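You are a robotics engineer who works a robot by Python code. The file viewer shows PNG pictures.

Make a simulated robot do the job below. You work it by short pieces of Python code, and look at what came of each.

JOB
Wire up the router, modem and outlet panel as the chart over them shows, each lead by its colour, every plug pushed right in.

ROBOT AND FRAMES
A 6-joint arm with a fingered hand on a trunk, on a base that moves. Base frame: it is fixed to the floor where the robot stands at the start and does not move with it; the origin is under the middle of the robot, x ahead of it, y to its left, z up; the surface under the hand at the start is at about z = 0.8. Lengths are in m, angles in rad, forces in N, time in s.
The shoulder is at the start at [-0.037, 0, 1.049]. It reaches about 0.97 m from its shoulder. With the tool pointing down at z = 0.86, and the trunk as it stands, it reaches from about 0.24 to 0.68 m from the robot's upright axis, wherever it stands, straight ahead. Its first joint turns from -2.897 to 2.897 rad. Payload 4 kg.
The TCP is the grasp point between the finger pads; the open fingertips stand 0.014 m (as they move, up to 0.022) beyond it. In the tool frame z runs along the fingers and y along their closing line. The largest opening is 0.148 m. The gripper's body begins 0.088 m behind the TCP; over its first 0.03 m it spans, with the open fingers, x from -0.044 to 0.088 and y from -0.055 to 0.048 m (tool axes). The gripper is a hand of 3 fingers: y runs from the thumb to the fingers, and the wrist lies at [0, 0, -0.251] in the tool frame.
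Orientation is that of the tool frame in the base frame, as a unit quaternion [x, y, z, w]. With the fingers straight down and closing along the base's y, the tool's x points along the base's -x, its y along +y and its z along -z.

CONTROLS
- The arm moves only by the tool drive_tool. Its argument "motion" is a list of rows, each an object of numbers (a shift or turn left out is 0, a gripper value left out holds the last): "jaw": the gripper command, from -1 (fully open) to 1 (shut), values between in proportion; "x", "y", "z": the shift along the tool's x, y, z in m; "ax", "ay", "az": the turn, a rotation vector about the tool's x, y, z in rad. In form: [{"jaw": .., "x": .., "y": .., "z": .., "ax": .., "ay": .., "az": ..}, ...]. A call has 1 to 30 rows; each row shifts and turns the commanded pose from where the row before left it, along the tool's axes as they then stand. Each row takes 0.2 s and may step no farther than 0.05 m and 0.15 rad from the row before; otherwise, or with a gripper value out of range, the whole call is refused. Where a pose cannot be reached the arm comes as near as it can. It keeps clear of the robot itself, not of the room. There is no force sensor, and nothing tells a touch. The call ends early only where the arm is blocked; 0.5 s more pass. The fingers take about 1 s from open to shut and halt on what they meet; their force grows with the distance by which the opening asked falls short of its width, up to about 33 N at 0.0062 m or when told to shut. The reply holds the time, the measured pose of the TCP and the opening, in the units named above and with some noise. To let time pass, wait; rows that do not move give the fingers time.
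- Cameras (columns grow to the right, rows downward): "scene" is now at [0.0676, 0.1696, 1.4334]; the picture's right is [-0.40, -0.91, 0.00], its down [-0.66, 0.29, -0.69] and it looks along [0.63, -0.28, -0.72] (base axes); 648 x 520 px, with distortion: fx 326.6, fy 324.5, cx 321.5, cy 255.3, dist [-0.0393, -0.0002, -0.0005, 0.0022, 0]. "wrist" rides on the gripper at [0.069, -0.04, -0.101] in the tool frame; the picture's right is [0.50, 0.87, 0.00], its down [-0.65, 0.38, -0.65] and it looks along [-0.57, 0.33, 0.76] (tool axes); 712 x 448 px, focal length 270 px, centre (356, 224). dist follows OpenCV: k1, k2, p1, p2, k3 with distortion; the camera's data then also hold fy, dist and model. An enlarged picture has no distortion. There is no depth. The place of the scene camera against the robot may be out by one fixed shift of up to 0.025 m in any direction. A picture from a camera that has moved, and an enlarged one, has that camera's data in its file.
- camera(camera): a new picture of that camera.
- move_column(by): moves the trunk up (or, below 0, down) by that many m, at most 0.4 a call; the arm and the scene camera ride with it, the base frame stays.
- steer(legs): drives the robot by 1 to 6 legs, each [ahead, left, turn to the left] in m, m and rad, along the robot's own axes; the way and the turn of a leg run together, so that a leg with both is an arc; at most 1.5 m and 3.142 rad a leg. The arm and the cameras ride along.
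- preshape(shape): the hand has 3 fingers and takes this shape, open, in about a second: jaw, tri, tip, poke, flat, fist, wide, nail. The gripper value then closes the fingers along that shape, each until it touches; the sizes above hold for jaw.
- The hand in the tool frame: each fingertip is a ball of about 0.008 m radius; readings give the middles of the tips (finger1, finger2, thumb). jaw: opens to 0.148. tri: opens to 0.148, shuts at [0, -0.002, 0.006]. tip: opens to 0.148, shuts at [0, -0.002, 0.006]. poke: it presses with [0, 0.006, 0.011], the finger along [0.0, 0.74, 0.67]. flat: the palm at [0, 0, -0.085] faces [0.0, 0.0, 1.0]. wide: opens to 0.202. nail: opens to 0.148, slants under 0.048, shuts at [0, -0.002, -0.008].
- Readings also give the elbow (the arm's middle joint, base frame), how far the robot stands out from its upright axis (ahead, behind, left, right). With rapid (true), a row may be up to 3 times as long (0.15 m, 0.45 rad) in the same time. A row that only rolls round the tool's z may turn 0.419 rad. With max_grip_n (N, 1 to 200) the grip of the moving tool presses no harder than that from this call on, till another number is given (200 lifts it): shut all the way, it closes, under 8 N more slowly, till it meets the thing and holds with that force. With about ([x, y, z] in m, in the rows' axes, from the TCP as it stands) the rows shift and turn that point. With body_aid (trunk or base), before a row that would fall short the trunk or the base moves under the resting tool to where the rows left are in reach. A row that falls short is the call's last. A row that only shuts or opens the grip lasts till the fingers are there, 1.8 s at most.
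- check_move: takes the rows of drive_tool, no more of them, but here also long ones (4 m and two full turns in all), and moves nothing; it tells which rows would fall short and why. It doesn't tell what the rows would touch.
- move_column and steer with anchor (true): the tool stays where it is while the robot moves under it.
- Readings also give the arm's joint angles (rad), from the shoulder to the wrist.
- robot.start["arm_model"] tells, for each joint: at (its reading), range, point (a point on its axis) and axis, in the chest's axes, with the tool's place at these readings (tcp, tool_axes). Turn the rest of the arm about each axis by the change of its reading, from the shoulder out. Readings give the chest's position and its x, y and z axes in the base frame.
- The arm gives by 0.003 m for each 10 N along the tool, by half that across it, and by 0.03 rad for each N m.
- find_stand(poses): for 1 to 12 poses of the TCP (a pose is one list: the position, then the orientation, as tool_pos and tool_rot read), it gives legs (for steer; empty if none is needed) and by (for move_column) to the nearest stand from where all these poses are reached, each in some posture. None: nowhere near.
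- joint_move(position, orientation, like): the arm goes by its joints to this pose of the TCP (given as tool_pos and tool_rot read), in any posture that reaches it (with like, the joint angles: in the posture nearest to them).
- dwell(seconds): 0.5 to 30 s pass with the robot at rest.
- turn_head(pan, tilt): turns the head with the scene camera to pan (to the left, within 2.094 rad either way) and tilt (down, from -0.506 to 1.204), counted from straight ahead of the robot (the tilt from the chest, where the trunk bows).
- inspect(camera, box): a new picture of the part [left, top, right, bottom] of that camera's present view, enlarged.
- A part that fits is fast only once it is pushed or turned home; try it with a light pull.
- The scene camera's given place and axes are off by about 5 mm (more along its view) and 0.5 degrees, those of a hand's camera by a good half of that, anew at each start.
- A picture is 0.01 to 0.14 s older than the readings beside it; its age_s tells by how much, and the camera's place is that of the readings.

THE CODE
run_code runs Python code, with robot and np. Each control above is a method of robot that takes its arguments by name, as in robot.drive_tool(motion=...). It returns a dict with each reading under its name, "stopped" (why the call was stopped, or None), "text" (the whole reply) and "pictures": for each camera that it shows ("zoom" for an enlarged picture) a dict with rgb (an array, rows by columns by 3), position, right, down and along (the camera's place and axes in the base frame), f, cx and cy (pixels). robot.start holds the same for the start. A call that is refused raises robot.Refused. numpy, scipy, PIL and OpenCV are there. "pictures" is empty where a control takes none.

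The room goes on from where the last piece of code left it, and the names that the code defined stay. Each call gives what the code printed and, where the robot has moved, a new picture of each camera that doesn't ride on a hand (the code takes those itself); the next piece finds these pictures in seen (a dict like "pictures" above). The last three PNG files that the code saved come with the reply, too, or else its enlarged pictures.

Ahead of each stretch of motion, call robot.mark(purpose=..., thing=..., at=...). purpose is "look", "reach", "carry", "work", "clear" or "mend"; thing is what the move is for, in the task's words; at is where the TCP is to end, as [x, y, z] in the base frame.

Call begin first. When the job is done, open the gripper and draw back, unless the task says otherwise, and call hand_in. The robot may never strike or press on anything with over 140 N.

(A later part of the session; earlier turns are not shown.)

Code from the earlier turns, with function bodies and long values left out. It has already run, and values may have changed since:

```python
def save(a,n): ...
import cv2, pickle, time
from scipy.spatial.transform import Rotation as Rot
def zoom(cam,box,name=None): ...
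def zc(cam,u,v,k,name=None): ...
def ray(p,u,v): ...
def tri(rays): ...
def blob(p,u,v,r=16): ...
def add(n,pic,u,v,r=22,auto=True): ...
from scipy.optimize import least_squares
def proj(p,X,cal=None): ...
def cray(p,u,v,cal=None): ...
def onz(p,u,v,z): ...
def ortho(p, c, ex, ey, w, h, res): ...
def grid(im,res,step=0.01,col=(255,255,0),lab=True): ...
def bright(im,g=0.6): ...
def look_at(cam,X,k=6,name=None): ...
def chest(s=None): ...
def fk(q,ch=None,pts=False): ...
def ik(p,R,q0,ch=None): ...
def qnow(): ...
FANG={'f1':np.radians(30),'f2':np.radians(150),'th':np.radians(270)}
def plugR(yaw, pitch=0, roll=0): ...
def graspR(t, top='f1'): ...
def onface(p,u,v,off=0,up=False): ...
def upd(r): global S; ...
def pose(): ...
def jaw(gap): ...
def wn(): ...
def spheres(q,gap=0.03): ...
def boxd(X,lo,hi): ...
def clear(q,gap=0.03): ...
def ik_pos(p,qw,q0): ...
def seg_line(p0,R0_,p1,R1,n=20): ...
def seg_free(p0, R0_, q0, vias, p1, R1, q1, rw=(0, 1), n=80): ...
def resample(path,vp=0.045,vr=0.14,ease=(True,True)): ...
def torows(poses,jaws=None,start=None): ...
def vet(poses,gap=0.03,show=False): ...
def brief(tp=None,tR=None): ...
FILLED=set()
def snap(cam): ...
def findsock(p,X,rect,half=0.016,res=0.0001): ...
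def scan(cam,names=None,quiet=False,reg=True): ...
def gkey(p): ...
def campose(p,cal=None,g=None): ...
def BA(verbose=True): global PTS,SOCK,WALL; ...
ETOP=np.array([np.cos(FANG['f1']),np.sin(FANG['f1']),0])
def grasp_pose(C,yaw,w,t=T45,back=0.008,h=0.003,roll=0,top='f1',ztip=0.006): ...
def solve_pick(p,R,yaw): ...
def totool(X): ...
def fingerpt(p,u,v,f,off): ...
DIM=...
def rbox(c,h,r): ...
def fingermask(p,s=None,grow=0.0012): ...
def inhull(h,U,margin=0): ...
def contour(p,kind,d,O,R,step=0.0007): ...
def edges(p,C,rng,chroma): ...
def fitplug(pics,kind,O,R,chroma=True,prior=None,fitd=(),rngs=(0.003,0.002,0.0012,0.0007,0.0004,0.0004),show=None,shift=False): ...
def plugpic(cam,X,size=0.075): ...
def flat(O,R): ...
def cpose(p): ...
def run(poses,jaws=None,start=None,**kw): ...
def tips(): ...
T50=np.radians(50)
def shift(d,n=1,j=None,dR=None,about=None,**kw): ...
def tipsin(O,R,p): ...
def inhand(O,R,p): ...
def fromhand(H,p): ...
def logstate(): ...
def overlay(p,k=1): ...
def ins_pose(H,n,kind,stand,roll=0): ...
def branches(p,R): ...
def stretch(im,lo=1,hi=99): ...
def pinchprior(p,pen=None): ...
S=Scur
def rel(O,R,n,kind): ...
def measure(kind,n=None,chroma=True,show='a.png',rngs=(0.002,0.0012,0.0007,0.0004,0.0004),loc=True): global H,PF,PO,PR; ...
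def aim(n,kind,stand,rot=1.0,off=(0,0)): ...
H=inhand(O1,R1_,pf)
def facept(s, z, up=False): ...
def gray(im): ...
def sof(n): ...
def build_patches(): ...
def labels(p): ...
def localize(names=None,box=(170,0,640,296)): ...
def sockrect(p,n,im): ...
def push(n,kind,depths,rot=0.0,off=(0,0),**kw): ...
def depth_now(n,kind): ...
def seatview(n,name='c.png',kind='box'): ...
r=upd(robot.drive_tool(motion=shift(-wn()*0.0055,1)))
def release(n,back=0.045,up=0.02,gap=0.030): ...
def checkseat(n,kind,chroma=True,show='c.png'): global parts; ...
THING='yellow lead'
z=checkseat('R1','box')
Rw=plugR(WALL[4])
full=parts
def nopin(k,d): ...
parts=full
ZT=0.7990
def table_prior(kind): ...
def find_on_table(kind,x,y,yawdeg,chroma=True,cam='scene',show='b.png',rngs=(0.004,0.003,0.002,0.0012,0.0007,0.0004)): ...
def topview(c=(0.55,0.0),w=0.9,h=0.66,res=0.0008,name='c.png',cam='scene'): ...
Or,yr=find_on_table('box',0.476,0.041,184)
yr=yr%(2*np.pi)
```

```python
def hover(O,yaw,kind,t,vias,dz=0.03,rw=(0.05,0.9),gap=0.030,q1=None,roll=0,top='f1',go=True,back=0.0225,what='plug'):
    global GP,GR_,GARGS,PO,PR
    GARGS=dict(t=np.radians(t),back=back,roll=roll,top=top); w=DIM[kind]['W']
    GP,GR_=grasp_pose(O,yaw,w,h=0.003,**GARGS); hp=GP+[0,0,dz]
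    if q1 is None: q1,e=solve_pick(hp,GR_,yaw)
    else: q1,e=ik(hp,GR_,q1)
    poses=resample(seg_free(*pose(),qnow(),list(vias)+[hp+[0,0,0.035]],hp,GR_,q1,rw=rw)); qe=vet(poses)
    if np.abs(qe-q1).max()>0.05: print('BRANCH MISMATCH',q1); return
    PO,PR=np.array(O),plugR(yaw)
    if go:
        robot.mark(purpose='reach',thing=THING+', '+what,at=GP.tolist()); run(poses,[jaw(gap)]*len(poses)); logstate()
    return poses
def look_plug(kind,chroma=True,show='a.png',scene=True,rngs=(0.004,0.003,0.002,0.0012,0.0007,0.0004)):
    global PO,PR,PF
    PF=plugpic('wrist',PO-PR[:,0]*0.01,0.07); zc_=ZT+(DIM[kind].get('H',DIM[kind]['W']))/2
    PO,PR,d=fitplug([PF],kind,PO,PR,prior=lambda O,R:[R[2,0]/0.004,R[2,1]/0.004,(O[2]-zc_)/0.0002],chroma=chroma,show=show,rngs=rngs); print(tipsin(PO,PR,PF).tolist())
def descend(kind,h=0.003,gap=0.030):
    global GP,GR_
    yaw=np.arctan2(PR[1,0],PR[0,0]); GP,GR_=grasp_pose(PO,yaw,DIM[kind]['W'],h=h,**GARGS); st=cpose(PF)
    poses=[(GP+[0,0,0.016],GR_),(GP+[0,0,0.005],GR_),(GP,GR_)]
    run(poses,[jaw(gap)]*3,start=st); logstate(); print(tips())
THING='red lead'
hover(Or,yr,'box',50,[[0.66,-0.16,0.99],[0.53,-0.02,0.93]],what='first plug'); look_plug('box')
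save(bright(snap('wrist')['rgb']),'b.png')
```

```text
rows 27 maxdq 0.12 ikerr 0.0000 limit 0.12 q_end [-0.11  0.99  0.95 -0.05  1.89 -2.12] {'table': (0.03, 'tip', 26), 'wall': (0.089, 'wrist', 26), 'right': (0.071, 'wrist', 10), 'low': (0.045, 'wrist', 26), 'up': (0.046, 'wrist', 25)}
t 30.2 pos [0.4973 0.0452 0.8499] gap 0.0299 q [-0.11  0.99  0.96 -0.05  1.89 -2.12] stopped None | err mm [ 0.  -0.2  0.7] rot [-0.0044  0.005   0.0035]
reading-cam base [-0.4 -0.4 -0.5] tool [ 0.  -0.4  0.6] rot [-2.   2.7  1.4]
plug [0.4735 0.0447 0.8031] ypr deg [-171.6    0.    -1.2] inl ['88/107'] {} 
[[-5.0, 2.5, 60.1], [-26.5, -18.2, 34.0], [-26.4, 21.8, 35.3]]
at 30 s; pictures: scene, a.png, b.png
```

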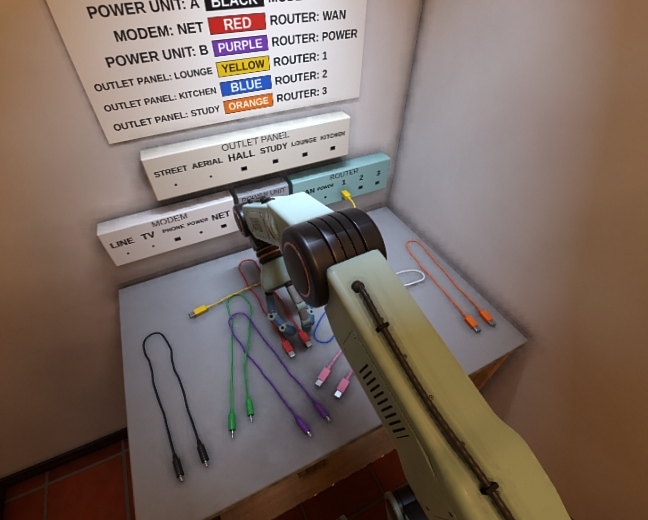

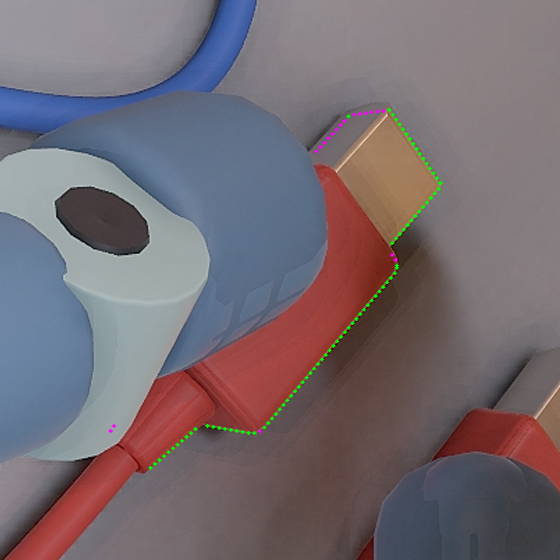

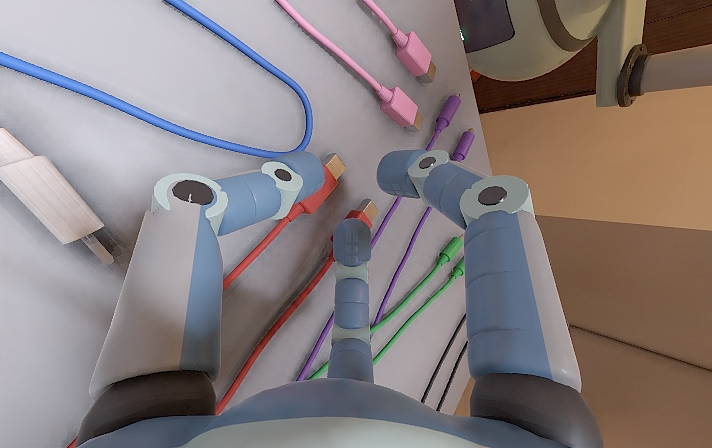

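```python
import inspect as _ins
def fitplug(pics,kind,O,R,chroma=True,prior=None,fitd=(),rngs=(0.003,0.002,0.0012,0.0007,0.0004,0.0004),show=None,shift=False,quiet=False):
    global LASTINL
    d=dict(DIM[kind]); O=np.array(O,float); R=np.array(R); sh=np.zeros((len(pics),2)); O0,R0_=O.copy(),R.copy()
    for it,rg in enumerate(rngs):
        D=[]
        for k,p in enumerate(pics):
            C,sc=contour(p,kind,d,O,R); C[:,3:5]+=sh[k]
            if len(C)==0: D.append(None); continue
            t,w=edges(p,C,max(rg*sc,1.5),chroma); D.append((C,C[:,3:5]+t[:,None]*C[:,5:7],w,sc))
        fd=fitd if it>=2 else ()
        def un(x):
            dd=dict(d)
            for k,n in enumerate(fd): dd[n]=d[n]+x[6+k]
            return O+x[:3],R@Rot.from_rotvec(x[3:6]).as_matrix(),dd,sh+(x[6+len(fd):].reshape(-1,2)*1e4 if shift else 0)
        def res(x):
            O1,R1,dd,s1=un(x); V=np.vstack(parts(kind,dd)); r=[]
            for k,(p,dat) in enumerate(zip(pics,D)):
                if dat is None: continue
                C,E,w,sc=dat; X=V[C[:,0].astype(int)]*(1-C[:,2:3])+V[C[:,1].astype(int)]*C[:,2:3]
                e=((proj(p,O1+X@R1.T)+s1[k]-E)*C[:,5:7]).sum(1)*w/max(0.5,sc*rg*0.25); r.append(0.6*np.sign(e)*np.sqrt(np.log1p(e*e)))
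                if shift: r.append(s1[k]/sc/(1e-5 if k==0 else 0.0005))
            r.append((O1-O0)/0.01); r.append(Rot.from_matrix(R0_.T@R1).as_rotvec()/np.array([0.1 if kind=='box' else 0.001,0.2,0.2]))
            r.append(np.array([(dd[n]-DIM[kind][n])/0.0006 for n in fd]))
            if prior: r.append(np.ravel(prior(O1,R1)))
            return np.concatenate(r)
        s=least_squares(res,np.zeros(6+len(fd)+(2*len(pics) if shift else 0)),x_scale=[0.001]*3+[0.05]*3+[0.001]*(len(fd)+(2*len(pics) if shift else 0)),max_nfev=20); O,R,d,sh=un(s.x)
    inl=[]; ims=[]; LASTINL=0
    for k,(p,dat) in enumerate(zip(pics,D)):
        if dat is None: continue
        C,sc=contour(p,kind,d,O,R); C[:,3:5]+=sh[k]; t,w=edges(p,C,max(0.0006*sc,1.5),chroma); good=(np.abs(t)<max(1.0,0.0002*sc))&(w>0.3); inl.append('%d/%d'%(good.sum(),len(C))); LASTINL+=good.sum()-0.3*(~good).sum()
        if show:
            c=proj(p,O-R[:,0]*0.011); k_=560/(0.06*sc); M=np.array([[k_,0,280-k_*c[0]],[0,k_,280-k_*c[1]]]); im=cv2.warpAffine(bright(p['rgb']),M,(560,560),flags=cv2.INTER_CUBIC)
            for u,gd in zip(C[:,3:5],good): cv2.circle(im,tuple(int(round(v*8)) for v in M@np.r_[u,1]),10,(0,255,0) if gd else (255,0,255),-1,cv2.LINE_AA,3)
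            ims.append(im)
    if show: save(np.hstack(ims),show)
    if not quiet: print('plug',O,'ypr deg',np.round(Rot.from_matrix(R).as_euler('ZYX',degrees=True),1),'inl',inl,{n:round(float(d[n])*1000,2) for n in fitd},np.round(sh,1).tolist() if shift else '')
    return O,R,d
DIM['box'].update(L=0.0278,W=0.0157,H=0.0123)
look_plug('box'); descend('box'); look_plug('box',show='b.png')
fitplug([PF,plugpic('scene',PO)],'box',PO,PR,prior=flat,show='c.png',fitd=('L','W','H','l','w','h','r','bl','b0','b1'))
```

```text
plug [0.4748 0.0439 0.8051] ypr deg [-171.6    0.1    0. ] inl ['78/106'] {} 
[[-3.9, 2.9, 58.1], [-25.4, -18.5, 32.4], [-25.3, 21.6, 32.7]]
t 31.3 pos [0.4965 0.0451 0.8211] gap 0.0296 q [-0.11  1.03  0.95 -0.04  1.85 -2.11] stopped None | err mm [ 0.7 -1.9  2.2] rot [ 0.0002 -0.002  -0.0052]
reading-cam base [ 0.9 -1.2  0.5] tool [ 0.6 -1.2 -0.9] rot [-0.9  1.5  0.6]
(array([0.022 , 0.0227, 0.0213]), [0.0065, 0.0054, 0.0051])
plug [0.4748 0.0429 0.8055] ypr deg [-171.3    0.1    0. ] inl ['99/134'] {} 
[[-1.9, 0.8, 27.7], [-24.1, -20.1, 3.3], [-23.7, 18.3, 3.7]]
plug [0.4755 0.0426 0.8061] ypr deg [-171.5    0.     0. ] inl ['126/133', '86/106'] {'L': 27.46, 'W': 15.59, 'H': 12.65, 'l': 11.62, 'w': 11.98, 'h': 7.8, 'r': 1.52, 'bl': 10.01, 'b0': 4.36, 'b1': 2.9}
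at 31 s; pictures: scene, a.png, b.png, c.png
```

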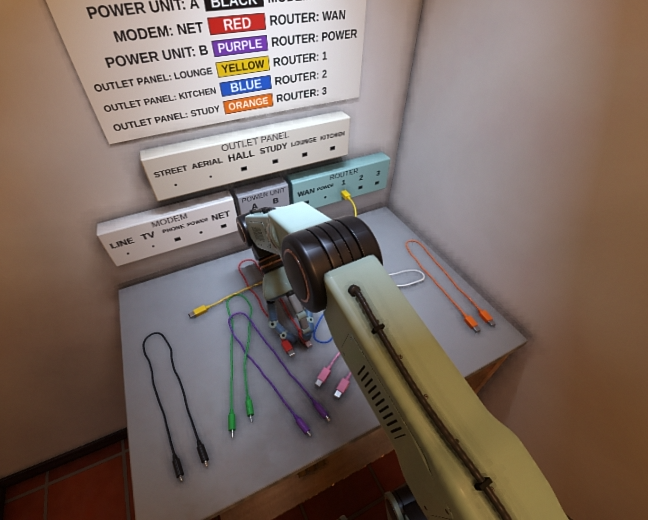

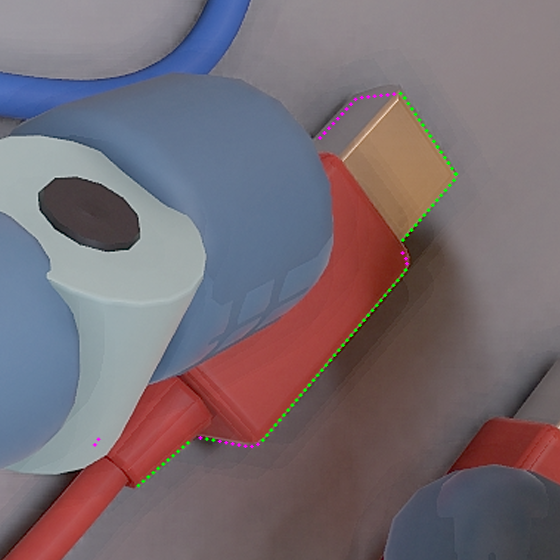

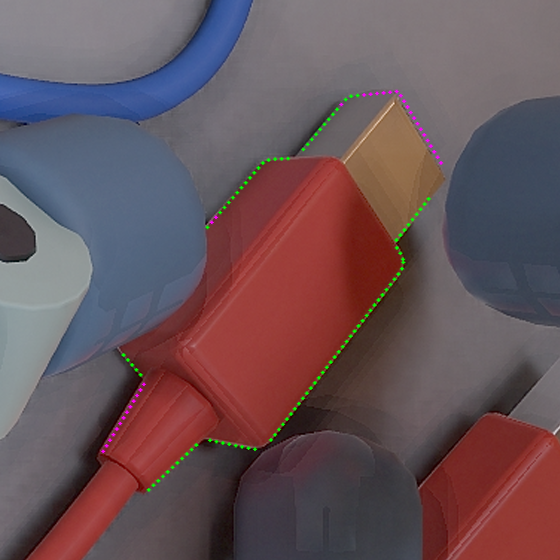

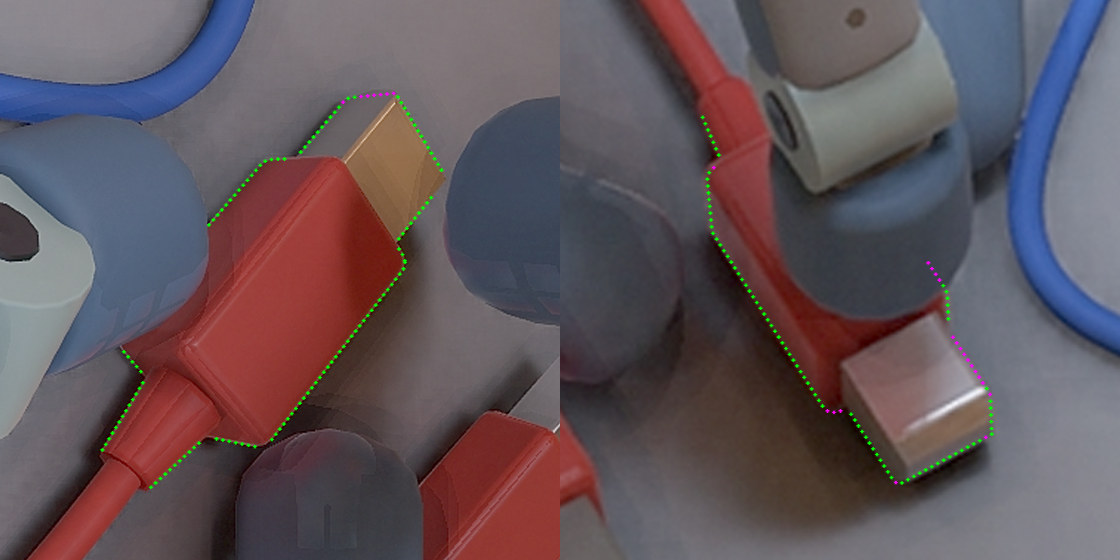

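```python
DIM['box'].update(L=0.0276,W=0.0156,H=0.0125,l=0.0118,w=0.01185,h=0.0079,b0=0.0043,b1=0.0029,r=0.0015)
def grab(j,force,lift,at):
    global H
    H=inhand(PO,PR,PF); robot.mark(purpose='carry',thing=THING,at=list(at))
    lift=np.array(lift); p,R=pose()
    rows=[{'jaw':j}]+torows([(p+[0,0,0.012],R),(p+lift,R)])
    r=upd(robot.drive_tool(motion=rows,max_grip_n=force)); brief(); print(tips())
def regrip_fit(kind,pitches=(0,10,20),chroma=True,show='a.png',scene=True):
    global H,PF,PO,PR
    O0,R0p=fromhand(H,snap('wrist')); PF=plugpic('wrist',O0-R0p[:,0]*0.012,0.07); best=None; piv=O0-R0p[:,0]*0.023+R0p[:,2]*0.004
    cp,cR=cpose(PF); T=cp+np.array(S['fingertips'])@cR.T; lat=((T[1]+T[2])/2-O0)@R0p[:,1]
    for pit in pitches:
        Rg=R0p@plugR(0,np.radians(pit)); Og=piv+Rg@R0p.T@(O0-piv)+lat*R0p[:,1]
        O,R,d=fitplug([PF],kind,Og,Rg,prior=pinchprior(PF),chroma=chroma,quiet=True)
        if best is None or LASTINL>best[0]: best=(LASTINL,O,R)
    pics=[PF]+([plugpic('scene',best[1])] if scene else [])
    PO,PR,d=fitplug(pics,kind,best[1],best[2],prior=pinchprior(PF),chroma=chroma,show=show,shift=scene,rngs=(0.0012,0.0012,0.0007,0.0004,0.0004)); H=inhand(PO,PR,PF); print(tipsin(PO,PR,PF).tolist())
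look_plug('box',show=None)
grab(1.0,20,[-0.01,0,0.04],SOCK['WAN']); regrip_fit('box')
```

```text
plug [0.4751 0.0429 0.8055] ypr deg [-171.6    0.2    0.1] inl ['127/135'] {} 
[[-1.7, 0.8, 27.6], [-23.8, -20.2, 3.2], [-23.6, 18.2, 3.6]]
t 32.4 pos [0.4874 0.0489 0.859 ] gap 0.0128 q [-0.11  0.93  1.04 -0.04  1.85 -2.11] stopped None
(array([0.0072, 0.0188, 0.0169]), [0.0063, 0.0053, 0.0055])
plug [0.4665 0.0487 0.843 ] ypr deg [-176.2   14.    -0.8] inl ['6/62', '45/99'] {} [[0.0, 0.0], [0.0, 0.2]]
[[-12.5, 1.4, 14.8], [-19.4, -15.6, 0.7], [-21.0, 15.7, 1.2]]
at 33 s; pictures: scene, a.png
```

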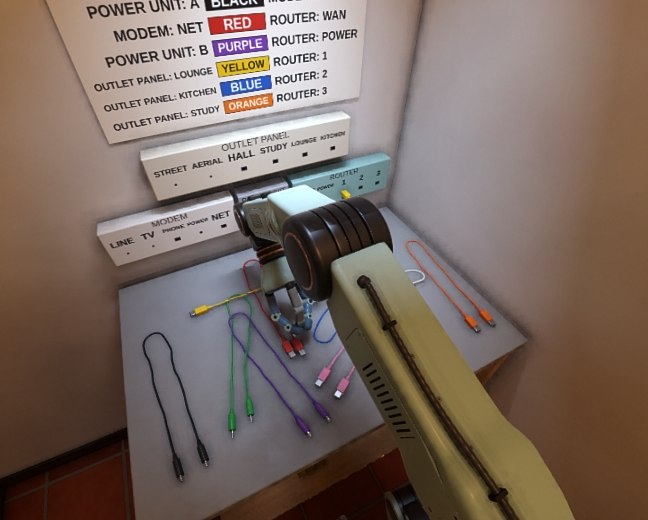

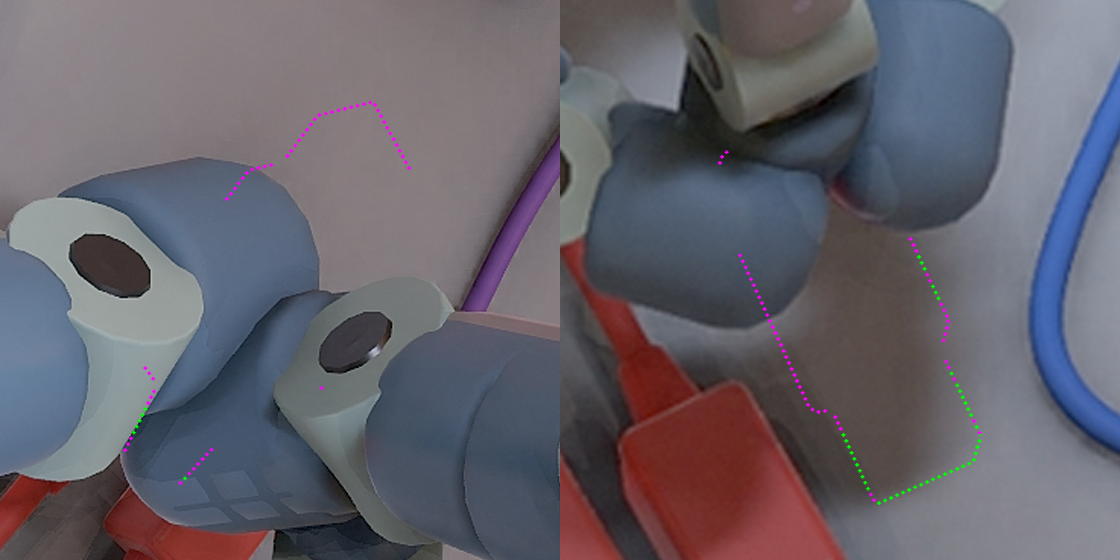

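```python
print(r['text'][:300] if 'text' in r else '')
save(bright(snap('wrist')['rgb']),'a.png'); save(bright(look_at('scene',[0.49,0.06,0.82],6)['rgb']),'b.png'); topview((0.5,0.06),0.15,0.15,0.0002)
```

```text
time: 22.6
tool_pos: [0.7877, -0.2005, 0.9375]
tool_rot: [0.797, 0.222, 0.549, 0.119]
finger_gap: 0.0136
shape: jaw
fingertips: [[-0.0002, 0.0009, 0.0035], [-0.0105, 0.0079, 0.0041], [0.0001, -0.0141, 0.0032]]
joint angles: [0.384, 0.719, 0.0, 1.503, 2.311, 0.6, -1.424]
elbow: [0.3173, -0.1031, 1.25
at 33 s; pictures: a.png, b.png, c.png
```

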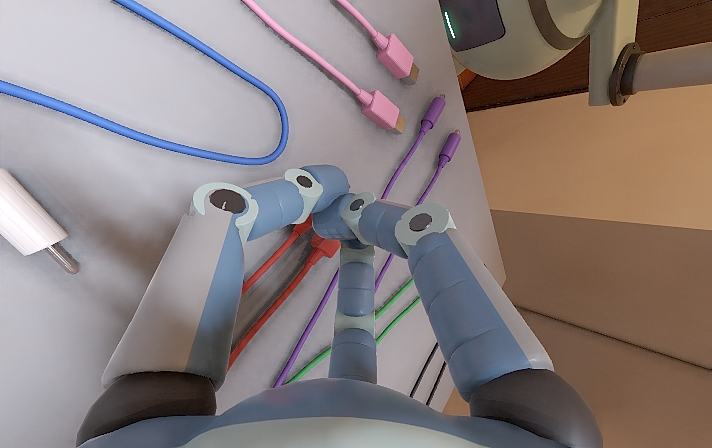

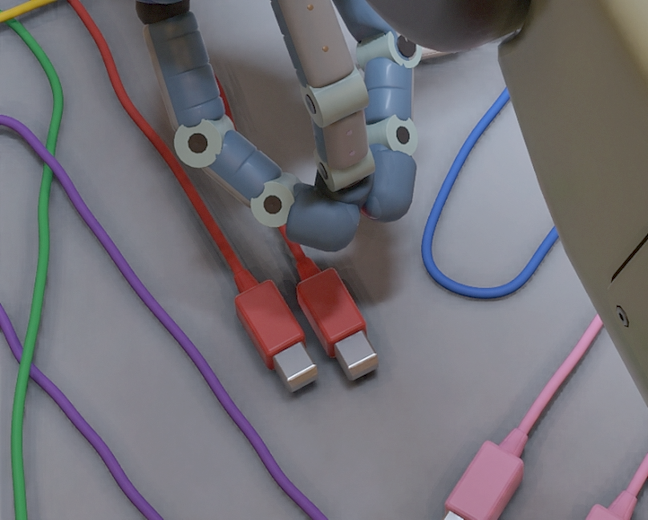

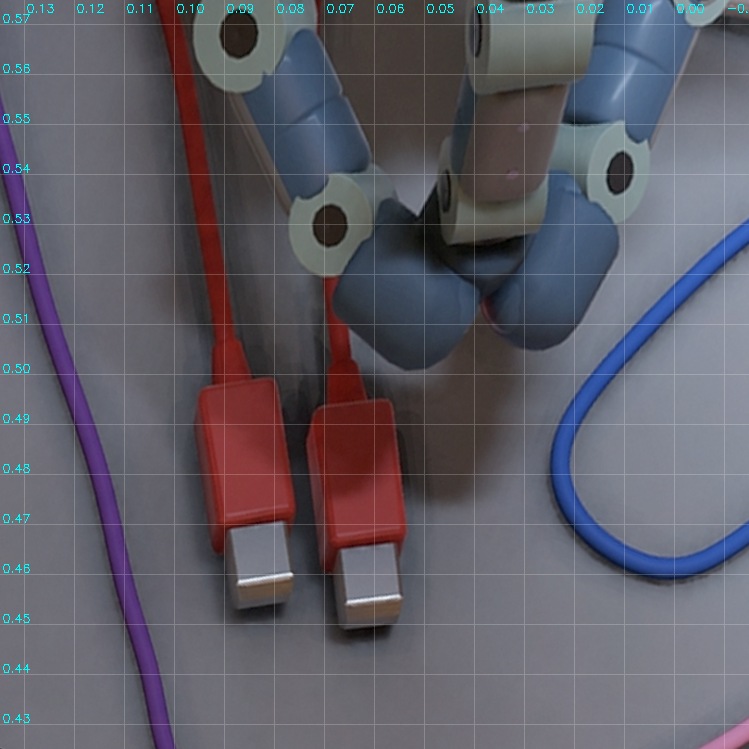

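```python
t_=robot.check_move(motion=[{'x':0}])['text']; print(t_)
import re
T=np.array(eval(t_.split('(base frame):')[1].strip().split('\n')[0])); tp,tR=pose(); Tt=(T-tp)@tR; print(Tt,[round(float(t@[np.cos(FANG[f]),np.sin(FANG[f]),0]),4) for t,f in zip(Tt,('f1','f2','th'))])
Oa,ya=find_on_table('box',0.462,0.061,184,show='a.png'); Ob,yb=find_on_table('box',0.466,0.084,188,show='b.png')
```

```text
every row is in reach
fingertips at the last pose, as now bent (base frame): [[0.493, 0.049, 0.852], [0.48, 0.057, 0.854], [0.485, 0.037, 0.85]]
[[-0.0074 -0.0051  0.0003]
 [-0.0044  0.0079  0.008 ]
 [ 0.0021 -0.012   0.0089]] [-0.0089, 0.0077, 0.012]
plug [0.4625 0.0623 0.8053] ypr deg [-173.2    0.    -0. ] inl ['140/151'] {} 
plug [0.4666 0.0843 0.8053] ypr deg [-171.5    0.     0. ] inl ['126/150'] {}
at 33 s; pictures: scene, a.png, b.png
```

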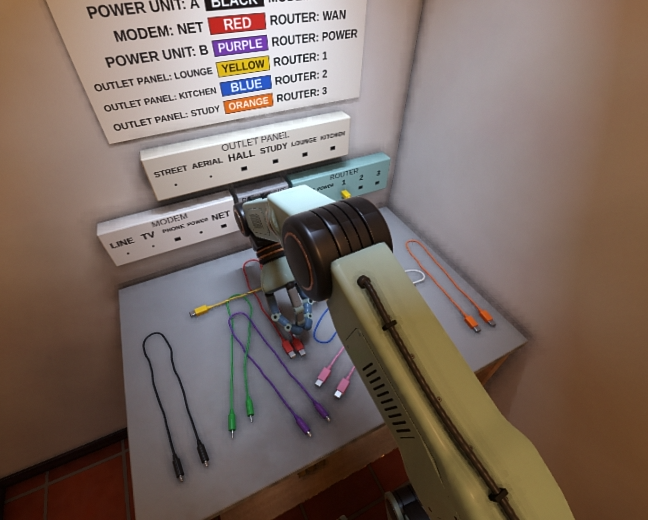

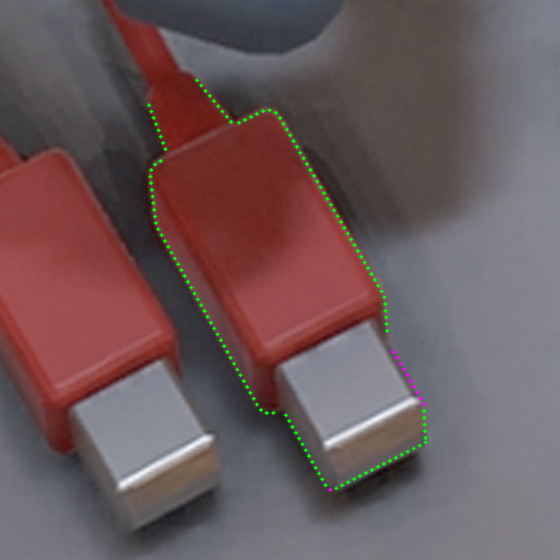

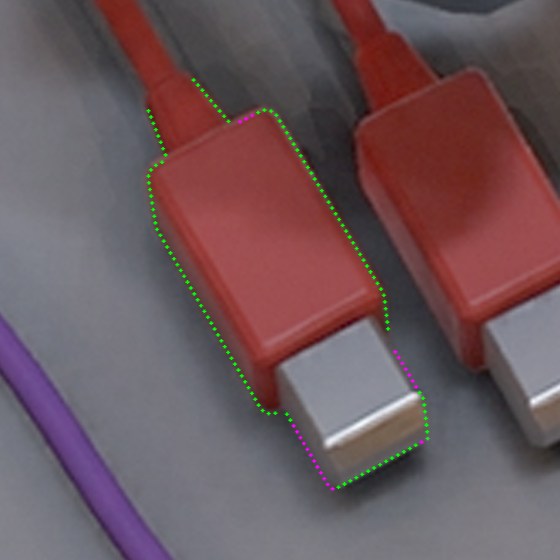

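```python
ya=ya%(2*np.pi); Ra=plugR(ya)
def astride(O,R,back,lat,gap,zc):
    # pinch midpoint 'back' behind the front face, 'lat' to the plug's left, ball centres at height zc
    Rt=R@graspR(T50); rf=gap/2+0.008; P=O-R[:,0]*back+R[:,1]*lat; P[2]=zc
    return P-Rt@(-0.5*rf*ETOP+[0,0,0.006]),Rt
p1,R1=astride(Oa,Ra,0.041,0.0045,0.020,ZT+0.0105)
p2=p1+Ra[:,0]*0.005+Ra[:,1]*0.007; p3=p2+Ra[:,1]*0.016+Ra[:,0]*0.001
poses=[(p1+[0,0,0.034],R1),(p1+[0,0,0.018],R1),(p1+[0,0,0.005],R1),(p1,R1),(p2,R1),((p2+p3)/2,R1),(p3,R1)]; vet(poses,0.02)
robot.mark(purpose='mend',thing='red lead, slipped plug',at=p3.tolist())
run(poses[:4],[jaw(0.020)]*4); print(tips()); save(bright(look_at('scene',[0.49,0.06,0.82],6)['rgb']),'a.png'); save(bright(plugpic('wrist',Oa-Ra[:,0]*0.03,0.09)['rgb']),'b.png')
```

```text
rows 7 maxdq 0.15 ikerr 0.0000 limit 0.08 q_end [-0.09  1.05  0.92 -0.03  1.86 -2.11] {'table': (0.003, 'tip', 6), 'wall': (0.082, 'wrist', 3), 'right': (0.347, 'cam', 6), 'low': (0.037, 'wrist', 3), 'up': (0.039, 'wrist', 0)}
t 34.5 pos [0.4998 0.0607 0.8201] gap 0.0198 q [-0.13  1.06  0.89 -0.02  1.88 -2.08] stopped None | err mm [-2.7 -1.9 -0.2] rot [-0.0022  0.0011  0.0052]
(array([0.0173, 0.0172, 0.0173]), [0.0057, 0.0057, 0.0069])
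at 34 s; pictures: scene, a.png, b.png
```

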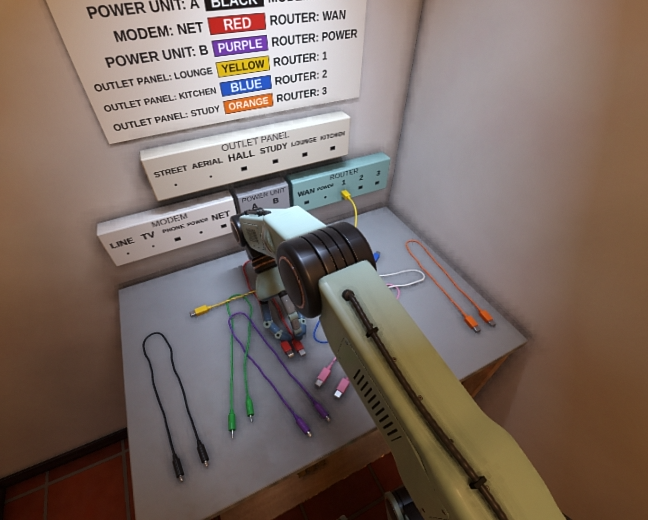

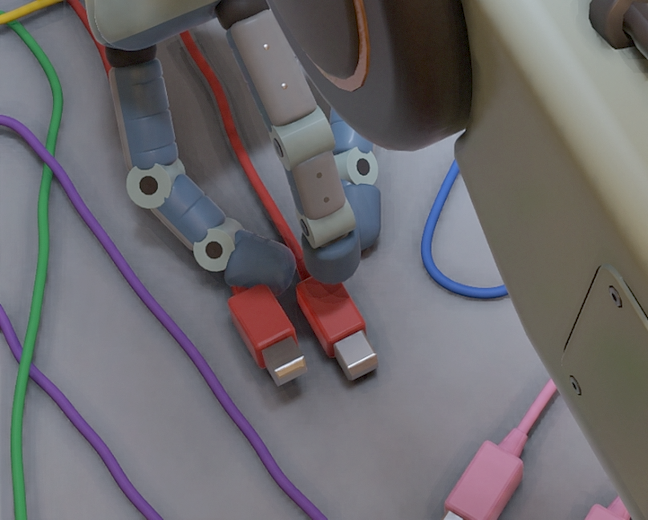

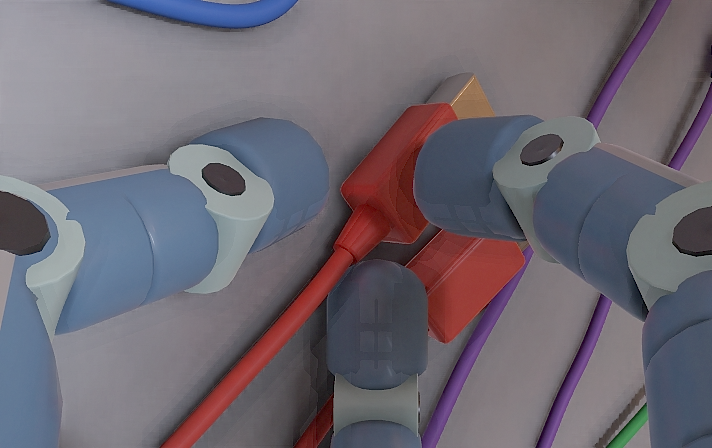

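```python
p,R=pose()
run([(p+Ra[:,1]*0.006+[0,0,0.001],R),(p+Ra[:,1]*0.014+Ra[:,0]*0.002+[0,0,0.001],R),(p+Ra[:,1]*0.022+Ra[:,0]*0.002+[0,0,0.001],R)])
save(bright(look_at('scene',[0.49,0.06,0.82],6)['rgb']),'a.png'); save(bright(plugpic('wrist',pose()[0],0.09)['rgb']),'b.png'); topview((0.49,0.06),0.15,0.15,0.0002)
```

```text
t 35.4 pos [0.5007 0.0395 0.8218] gap 0.02 q [-0.09  1.05  0.91 -0.04  1.87 -2.11] stopped None | err mm [0.3 0.9 0.7] rot [ 0.0023 -0.0011 -0.001 ]
at 35 s; pictures: scene, a.png, b.png, c.png
```

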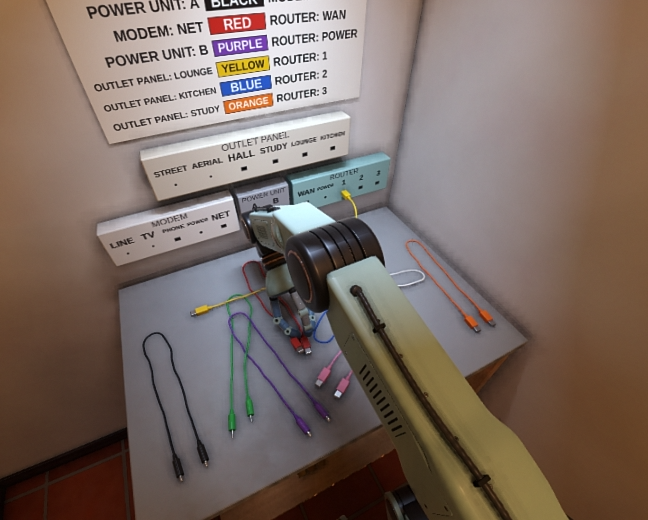

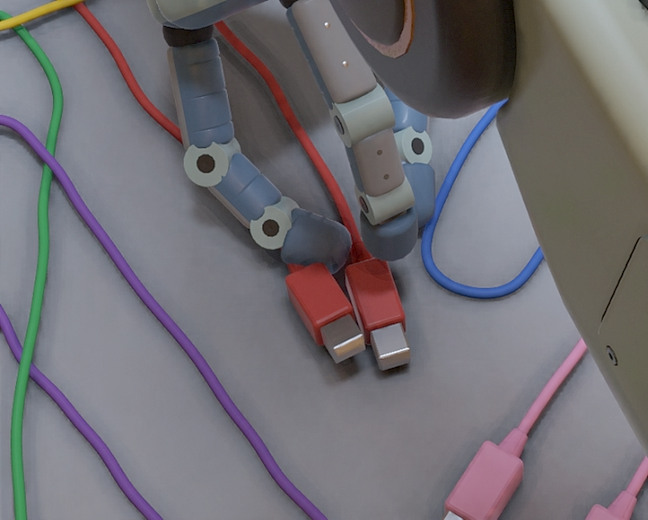

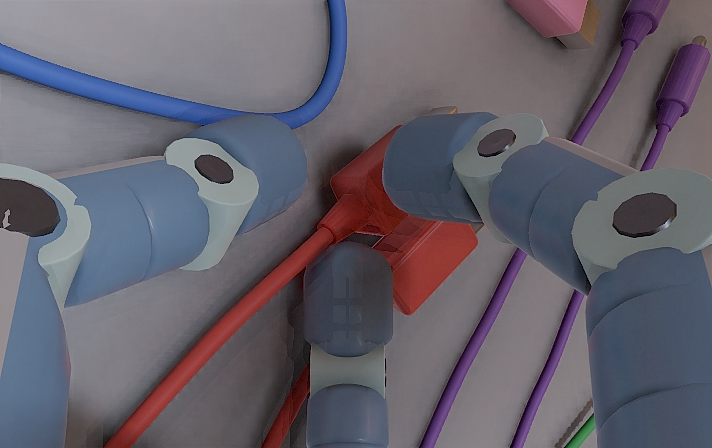

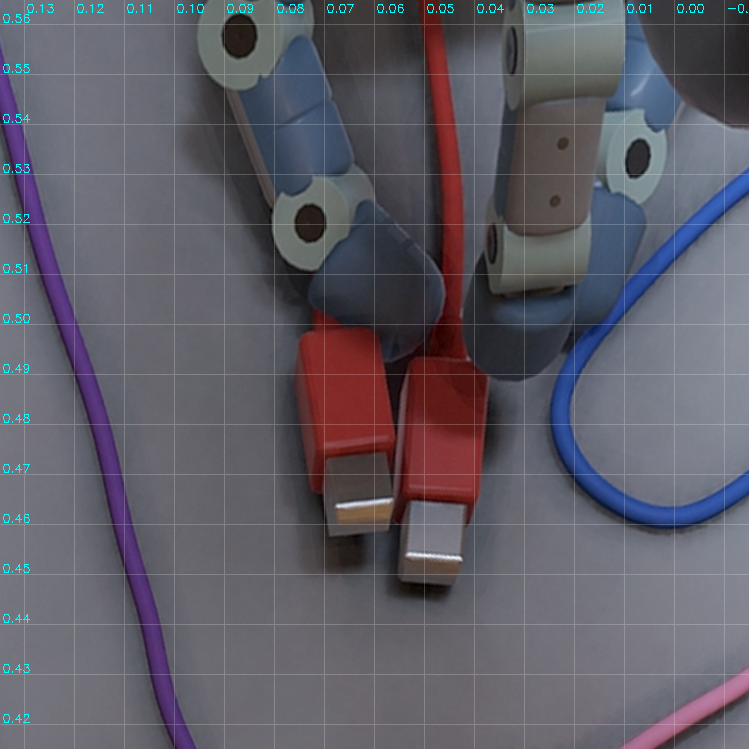

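```python
p,R=pose(); P0=p+R@(-0.5*0.018*ETOP); poses=[];js=[]
for gap,lat in((0.029,0.003),(0.038,0.007),(0.047,0.012)):
    rf=gap/2+0.008; poses.append((P0-Ra[:,1]*lat-R@(-0.5*rf*ETOP),R)); js.append(jaw(gap))
# fingers answer sooner than the arm: open half a row late
run(poses,[jaw(0.024),jaw(0.033),jaw(0.047)]); print(tips())
save(bright(look_at('scene',[0.49,0.06,0.82],6)['rgb']),'a.png'); topview((0.49,0.06),0.15,0.15,0.0002)
```

```text
t 36.5 pos [0.4939 0.0505 0.8259] gap 0.0502 q [-0.11  1.02  0.96 -0.03  1.85 -2.1 ] stopped None | err mm [-1.1 -0.4 -1.1] rot [-0.0032  0.0004  0.0035]
(array([0.0319, 0.0362, 0.0323]), [0.0059, 0.005, 0.0057])
at 37 s; pictures: scene, a.png, c.png
```

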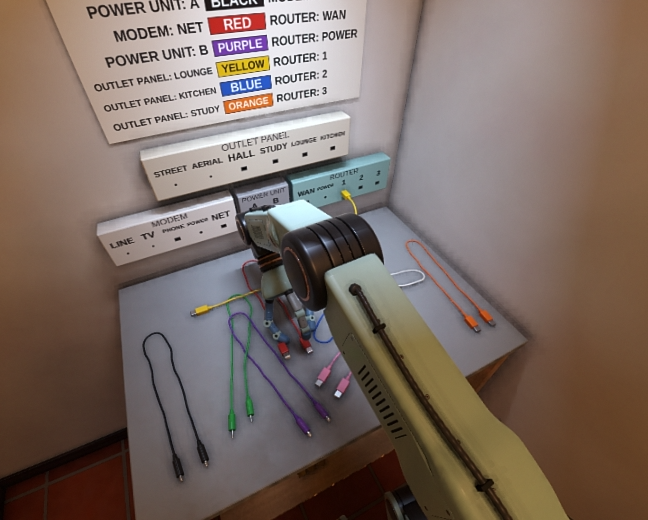

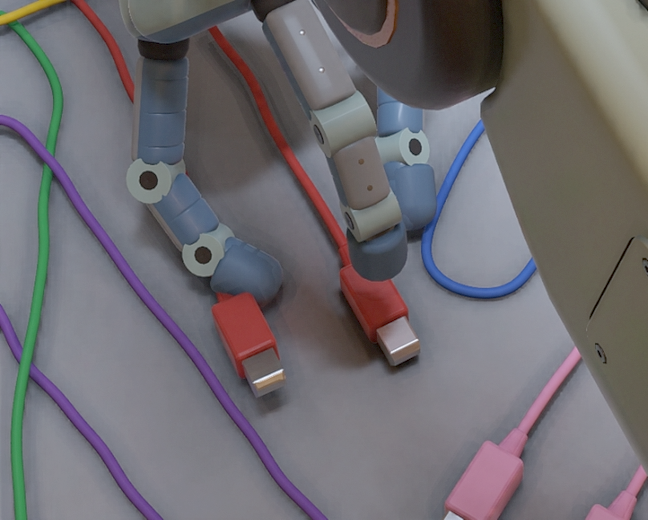

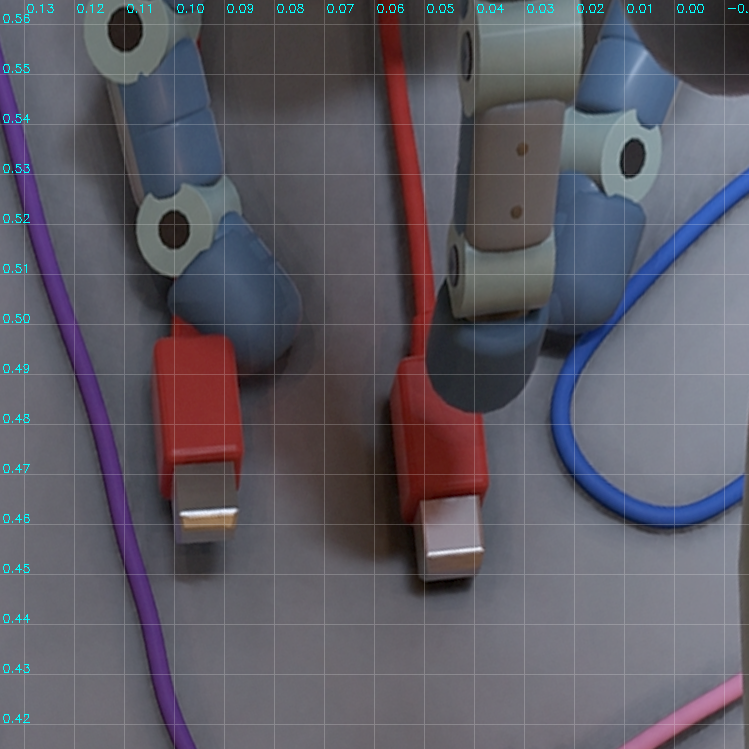

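```python
PO,PR=np.array([0.4625,0.047,0.8053]),plugR(np.radians(187)); look_plug('box')
yaw=np.arctan2(PR[1,0],PR[0,0]); GP,GR_=grasp_pose(PO,yaw,0.0156,h=0.004,**GARGS); st=cpose(PF); p,R=st
poses=[(p+Ra[:,1]*0.006,R),(p+Ra[:,1]*0.006+[0,0,0.012],R),(GP+[0,0,0.017],GR_),(GP+[0,0,0.006],GR_),(GP,GR_)]
robot.mark(purpose='mend',thing='red lead, slipped plug',at=GP.tolist())
run(poses,[None,None,jaw(0.029),None,None],start=st); print(tips()); look_plug('box',show='b.png')
save(bright(look_at('scene',[0.49,0.06,0.82],6)['rgb']),'c.png')
```

```text
plug [0.4621 0.0464 0.8053] ypr deg [-174.3    0.2    0.1] inl ['131/157'] {} 
[[-8.1, -0.5, 40.9], [-40.2, -31.8, 2.8], [-40.0, 27.2, 3.9]]
t 38.1 pos [0.4816 0.0488 0.8191] gap 0.0271 q [-0.1   1.    1.04 -0.01  1.8  -2.08] stopped None | err mm [-1.7  0.3 -1. ] rot [-0.0023  0.0041 -0.0026]
(array([0.0069, 0.0112, 0.0159]), [-0.0014, 0.0026, 0.0028])
plug [0.46   0.0461 0.8054] ypr deg [-172.2   -0.     0. ] inl ['61/71'] {} 
[[-19.4, 0.8, 21.0], [-22.6, -11.4, 11.5], [-25.4, 14.0, 6.7]]
at 38 s; pictures: scene, a.png, b.png, c.png
```

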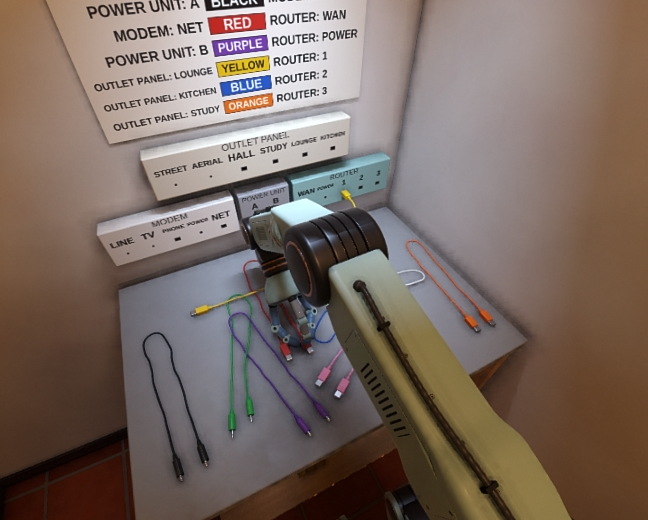

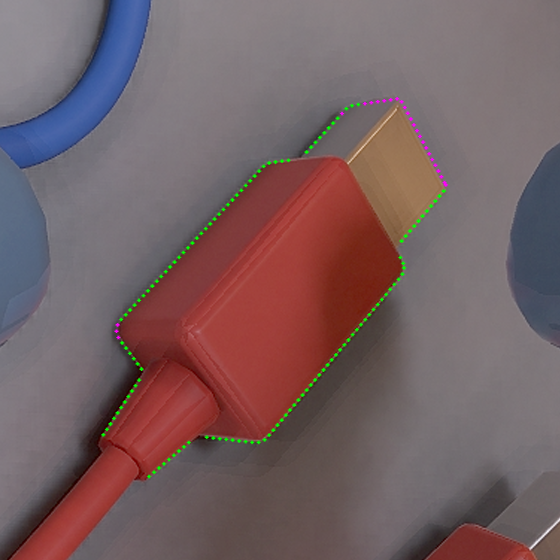

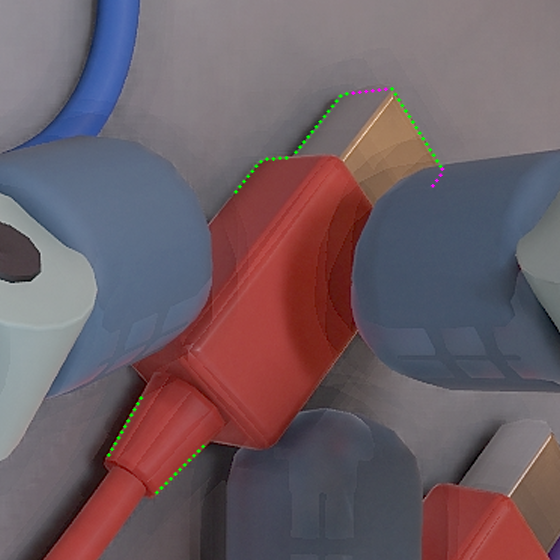

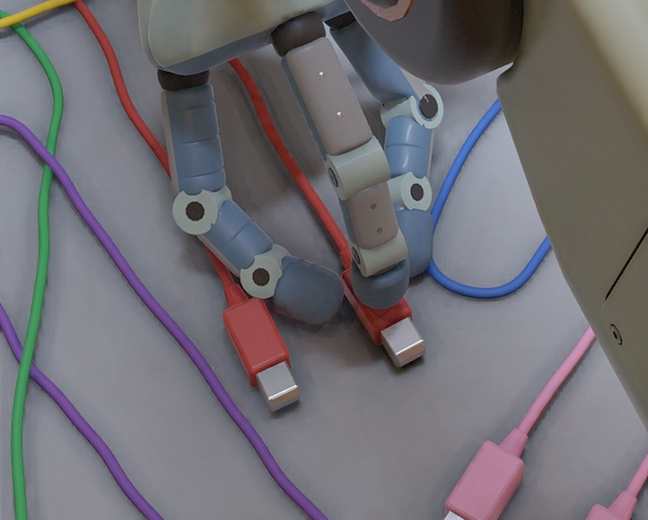

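```python
r=upd(robot.drive_tool(motion=shift([0.0005,-0.001,0.0028],1,j=jaw(0.033))+[{}])); brief(); print(tips()); look_plug('box',show='b.png')
```

```text
t 39.1 pos [0.4835 0.0483 0.8235] gap 0.0335 q [-0.1   0.99  1.04 -0.01  1.81 -2.08] stopped None
(array([0.0238, 0.026 , 0.0277]), [0.0056, 0.0052, 0.0065])
plug [0.4601 0.0454 0.8055] ypr deg [-172.6    0.3    0.1] inl ['159/166'] {} 
[[-3.7, -0.1, 32.9], [-27.8, -22.1, 5.3], [-26.3, 24.6, 3.1]]
at 39 s; pictures: scene, b.png
```

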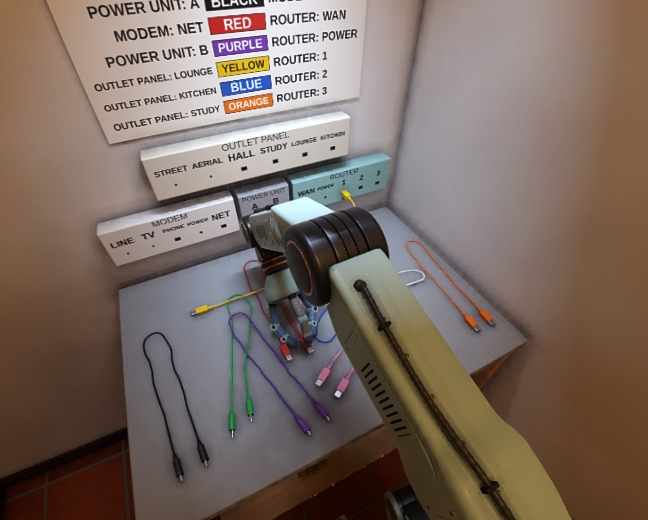

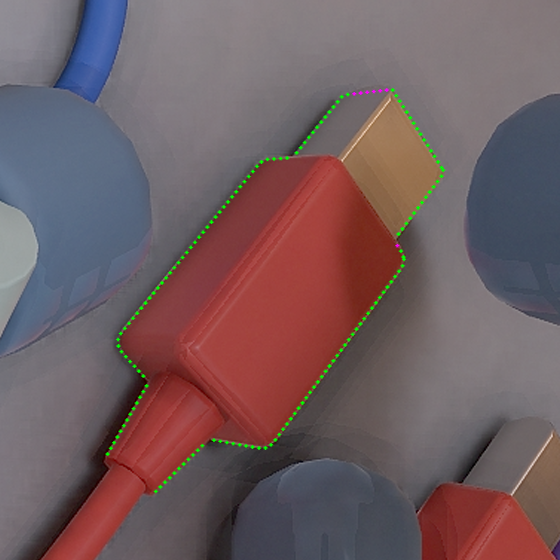

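```python
r=upd(robot.drive_tool(motion=shift(PR[:,0]*0.001+[0,0,-0.0042],1,j=jaw(0.0265))+[{}],max_grip_n=14)); brief(); print(tips()); look_plug('box',show='a.png')
H=inhand(PO,PR,PF)
r=upd(robot.drive_tool(motion=[{'jaw':jaw(0.013)},{},{},{}])); brief(); print(tips())
regrip_fit('box',pitches=(0,),show='b.png')
def tipsnow():
    t_=robot.check_move(motion=[{'x':0}])['text']; T=np.array(eval(t_.split('(base frame):')[1].strip().split('\n')[0])); tp,tR=pose(); Tt=(T-tp)@tR
    return [round(float(t@[np.cos(FANG[f]),np.sin(FANG[f]),0]),4) for t,f in zip(Tt,('f1','f2','th'))],Tt[:,2]
print(tipsnow())
```

```text
t 40.1 pos [0.482  0.0479 0.8189] gap 0.0254 q [-0.1   1.    1.04 -0.01  1.8  -2.08] stopped None
(array([0.0053, 0.0131, 0.0173]), [-0.0009, 0.0029, 0.004])
plug [0.4593 0.0455 0.8054] ypr deg [-172.    -0.1   -0. ] inl ['62/75'] {} 
[[-21.0, 0.9, 18.5], [-24.7, -12.5, 8.9], [-26.0, 15.1, 4.3]]
t 41.6 pos [0.482  0.0478 0.8189] gap 0.019 q [-0.1   1.    1.04 -0.01  1.8  -2.08] stopped None
(array([0.005 , 0.0137, 0.0158]), [0.0013, 0.0043, 0.0049])
plug [0.4593 0.0445 0.8069] ypr deg [-169.8    1.8   -5.7] inl ['64/71', '75/93'] {} [[0.0, 0.0], [4.7, 0.5]]
[[-20.2, -1.5, 14.7], [-24.5, -13.9, 4.4], [-24.4, 13.6, 3.6]]
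([0.0049, 0.0136, 0.0165], array([0.0011, 0.0043, 0.0037]))
at 42 s; pictures: scene, a.png, b.png
```

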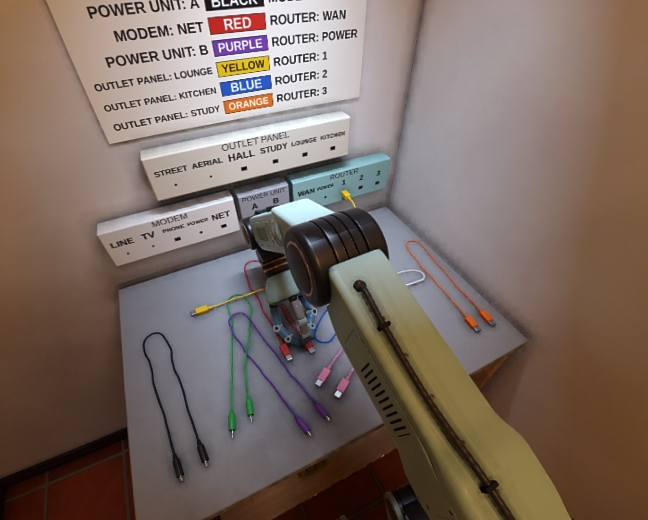

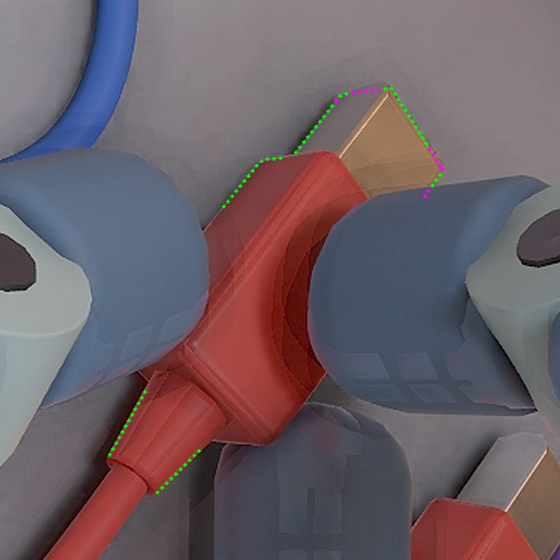

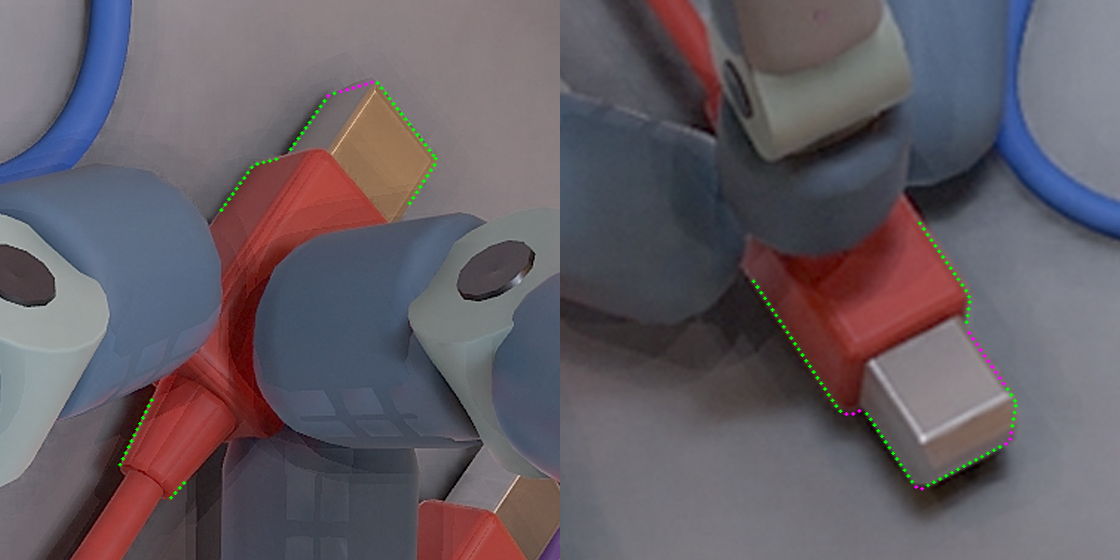

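```python
robot.mark(purpose='carry',thing='red lead, first plug',at=(SOCK['WAN']-wn()*0.05).tolist())
p,R=pose(); run([(p+[0,0,0.010],R),(p+[-0.003,0,0.026],R)]); print(tips()); regrip_fit('box',pitches=(0,8),show='b.png'); print(tipsnow())
for q1 in branches(*ins_pose(H,'WAN','box',0.012)): print(q1)
```

```text
t 42.6 pos [0.478  0.0472 0.8433] gap 0.0191 q [-0.1   0.94  1.08 -0.01  1.82 -2.08] stopped None | err mm [-1.  -0.6 -1.6] rot [0. 0. 0.]
(array([0.0058, 0.0124, 0.0163]), [0.0009, 0.0041, 0.004])
plug [0.4557 0.0433 0.8312] ypr deg [-170.4    6.6   -7.8] inl ['62/69', '72/96'] {} [[0.0, 0.0], [-0.2, 0.7]]
[[-21.2, -3.5, 15.3], [-24.2, -13.3, 4.5], [-25.3, 13.7, 4.2]]
([0.0055, 0.0128, 0.0158], array([-0.0008,  0.0026,  0.0018]))
[ 0.2075  0.5557  1.6583 -0.8849 -0.3403  1.9439]
[ 0.2075  0.5557  1.6587  2.258   0.3408 -1.199 ]
at 43 s; pictures: scene, b.png
```

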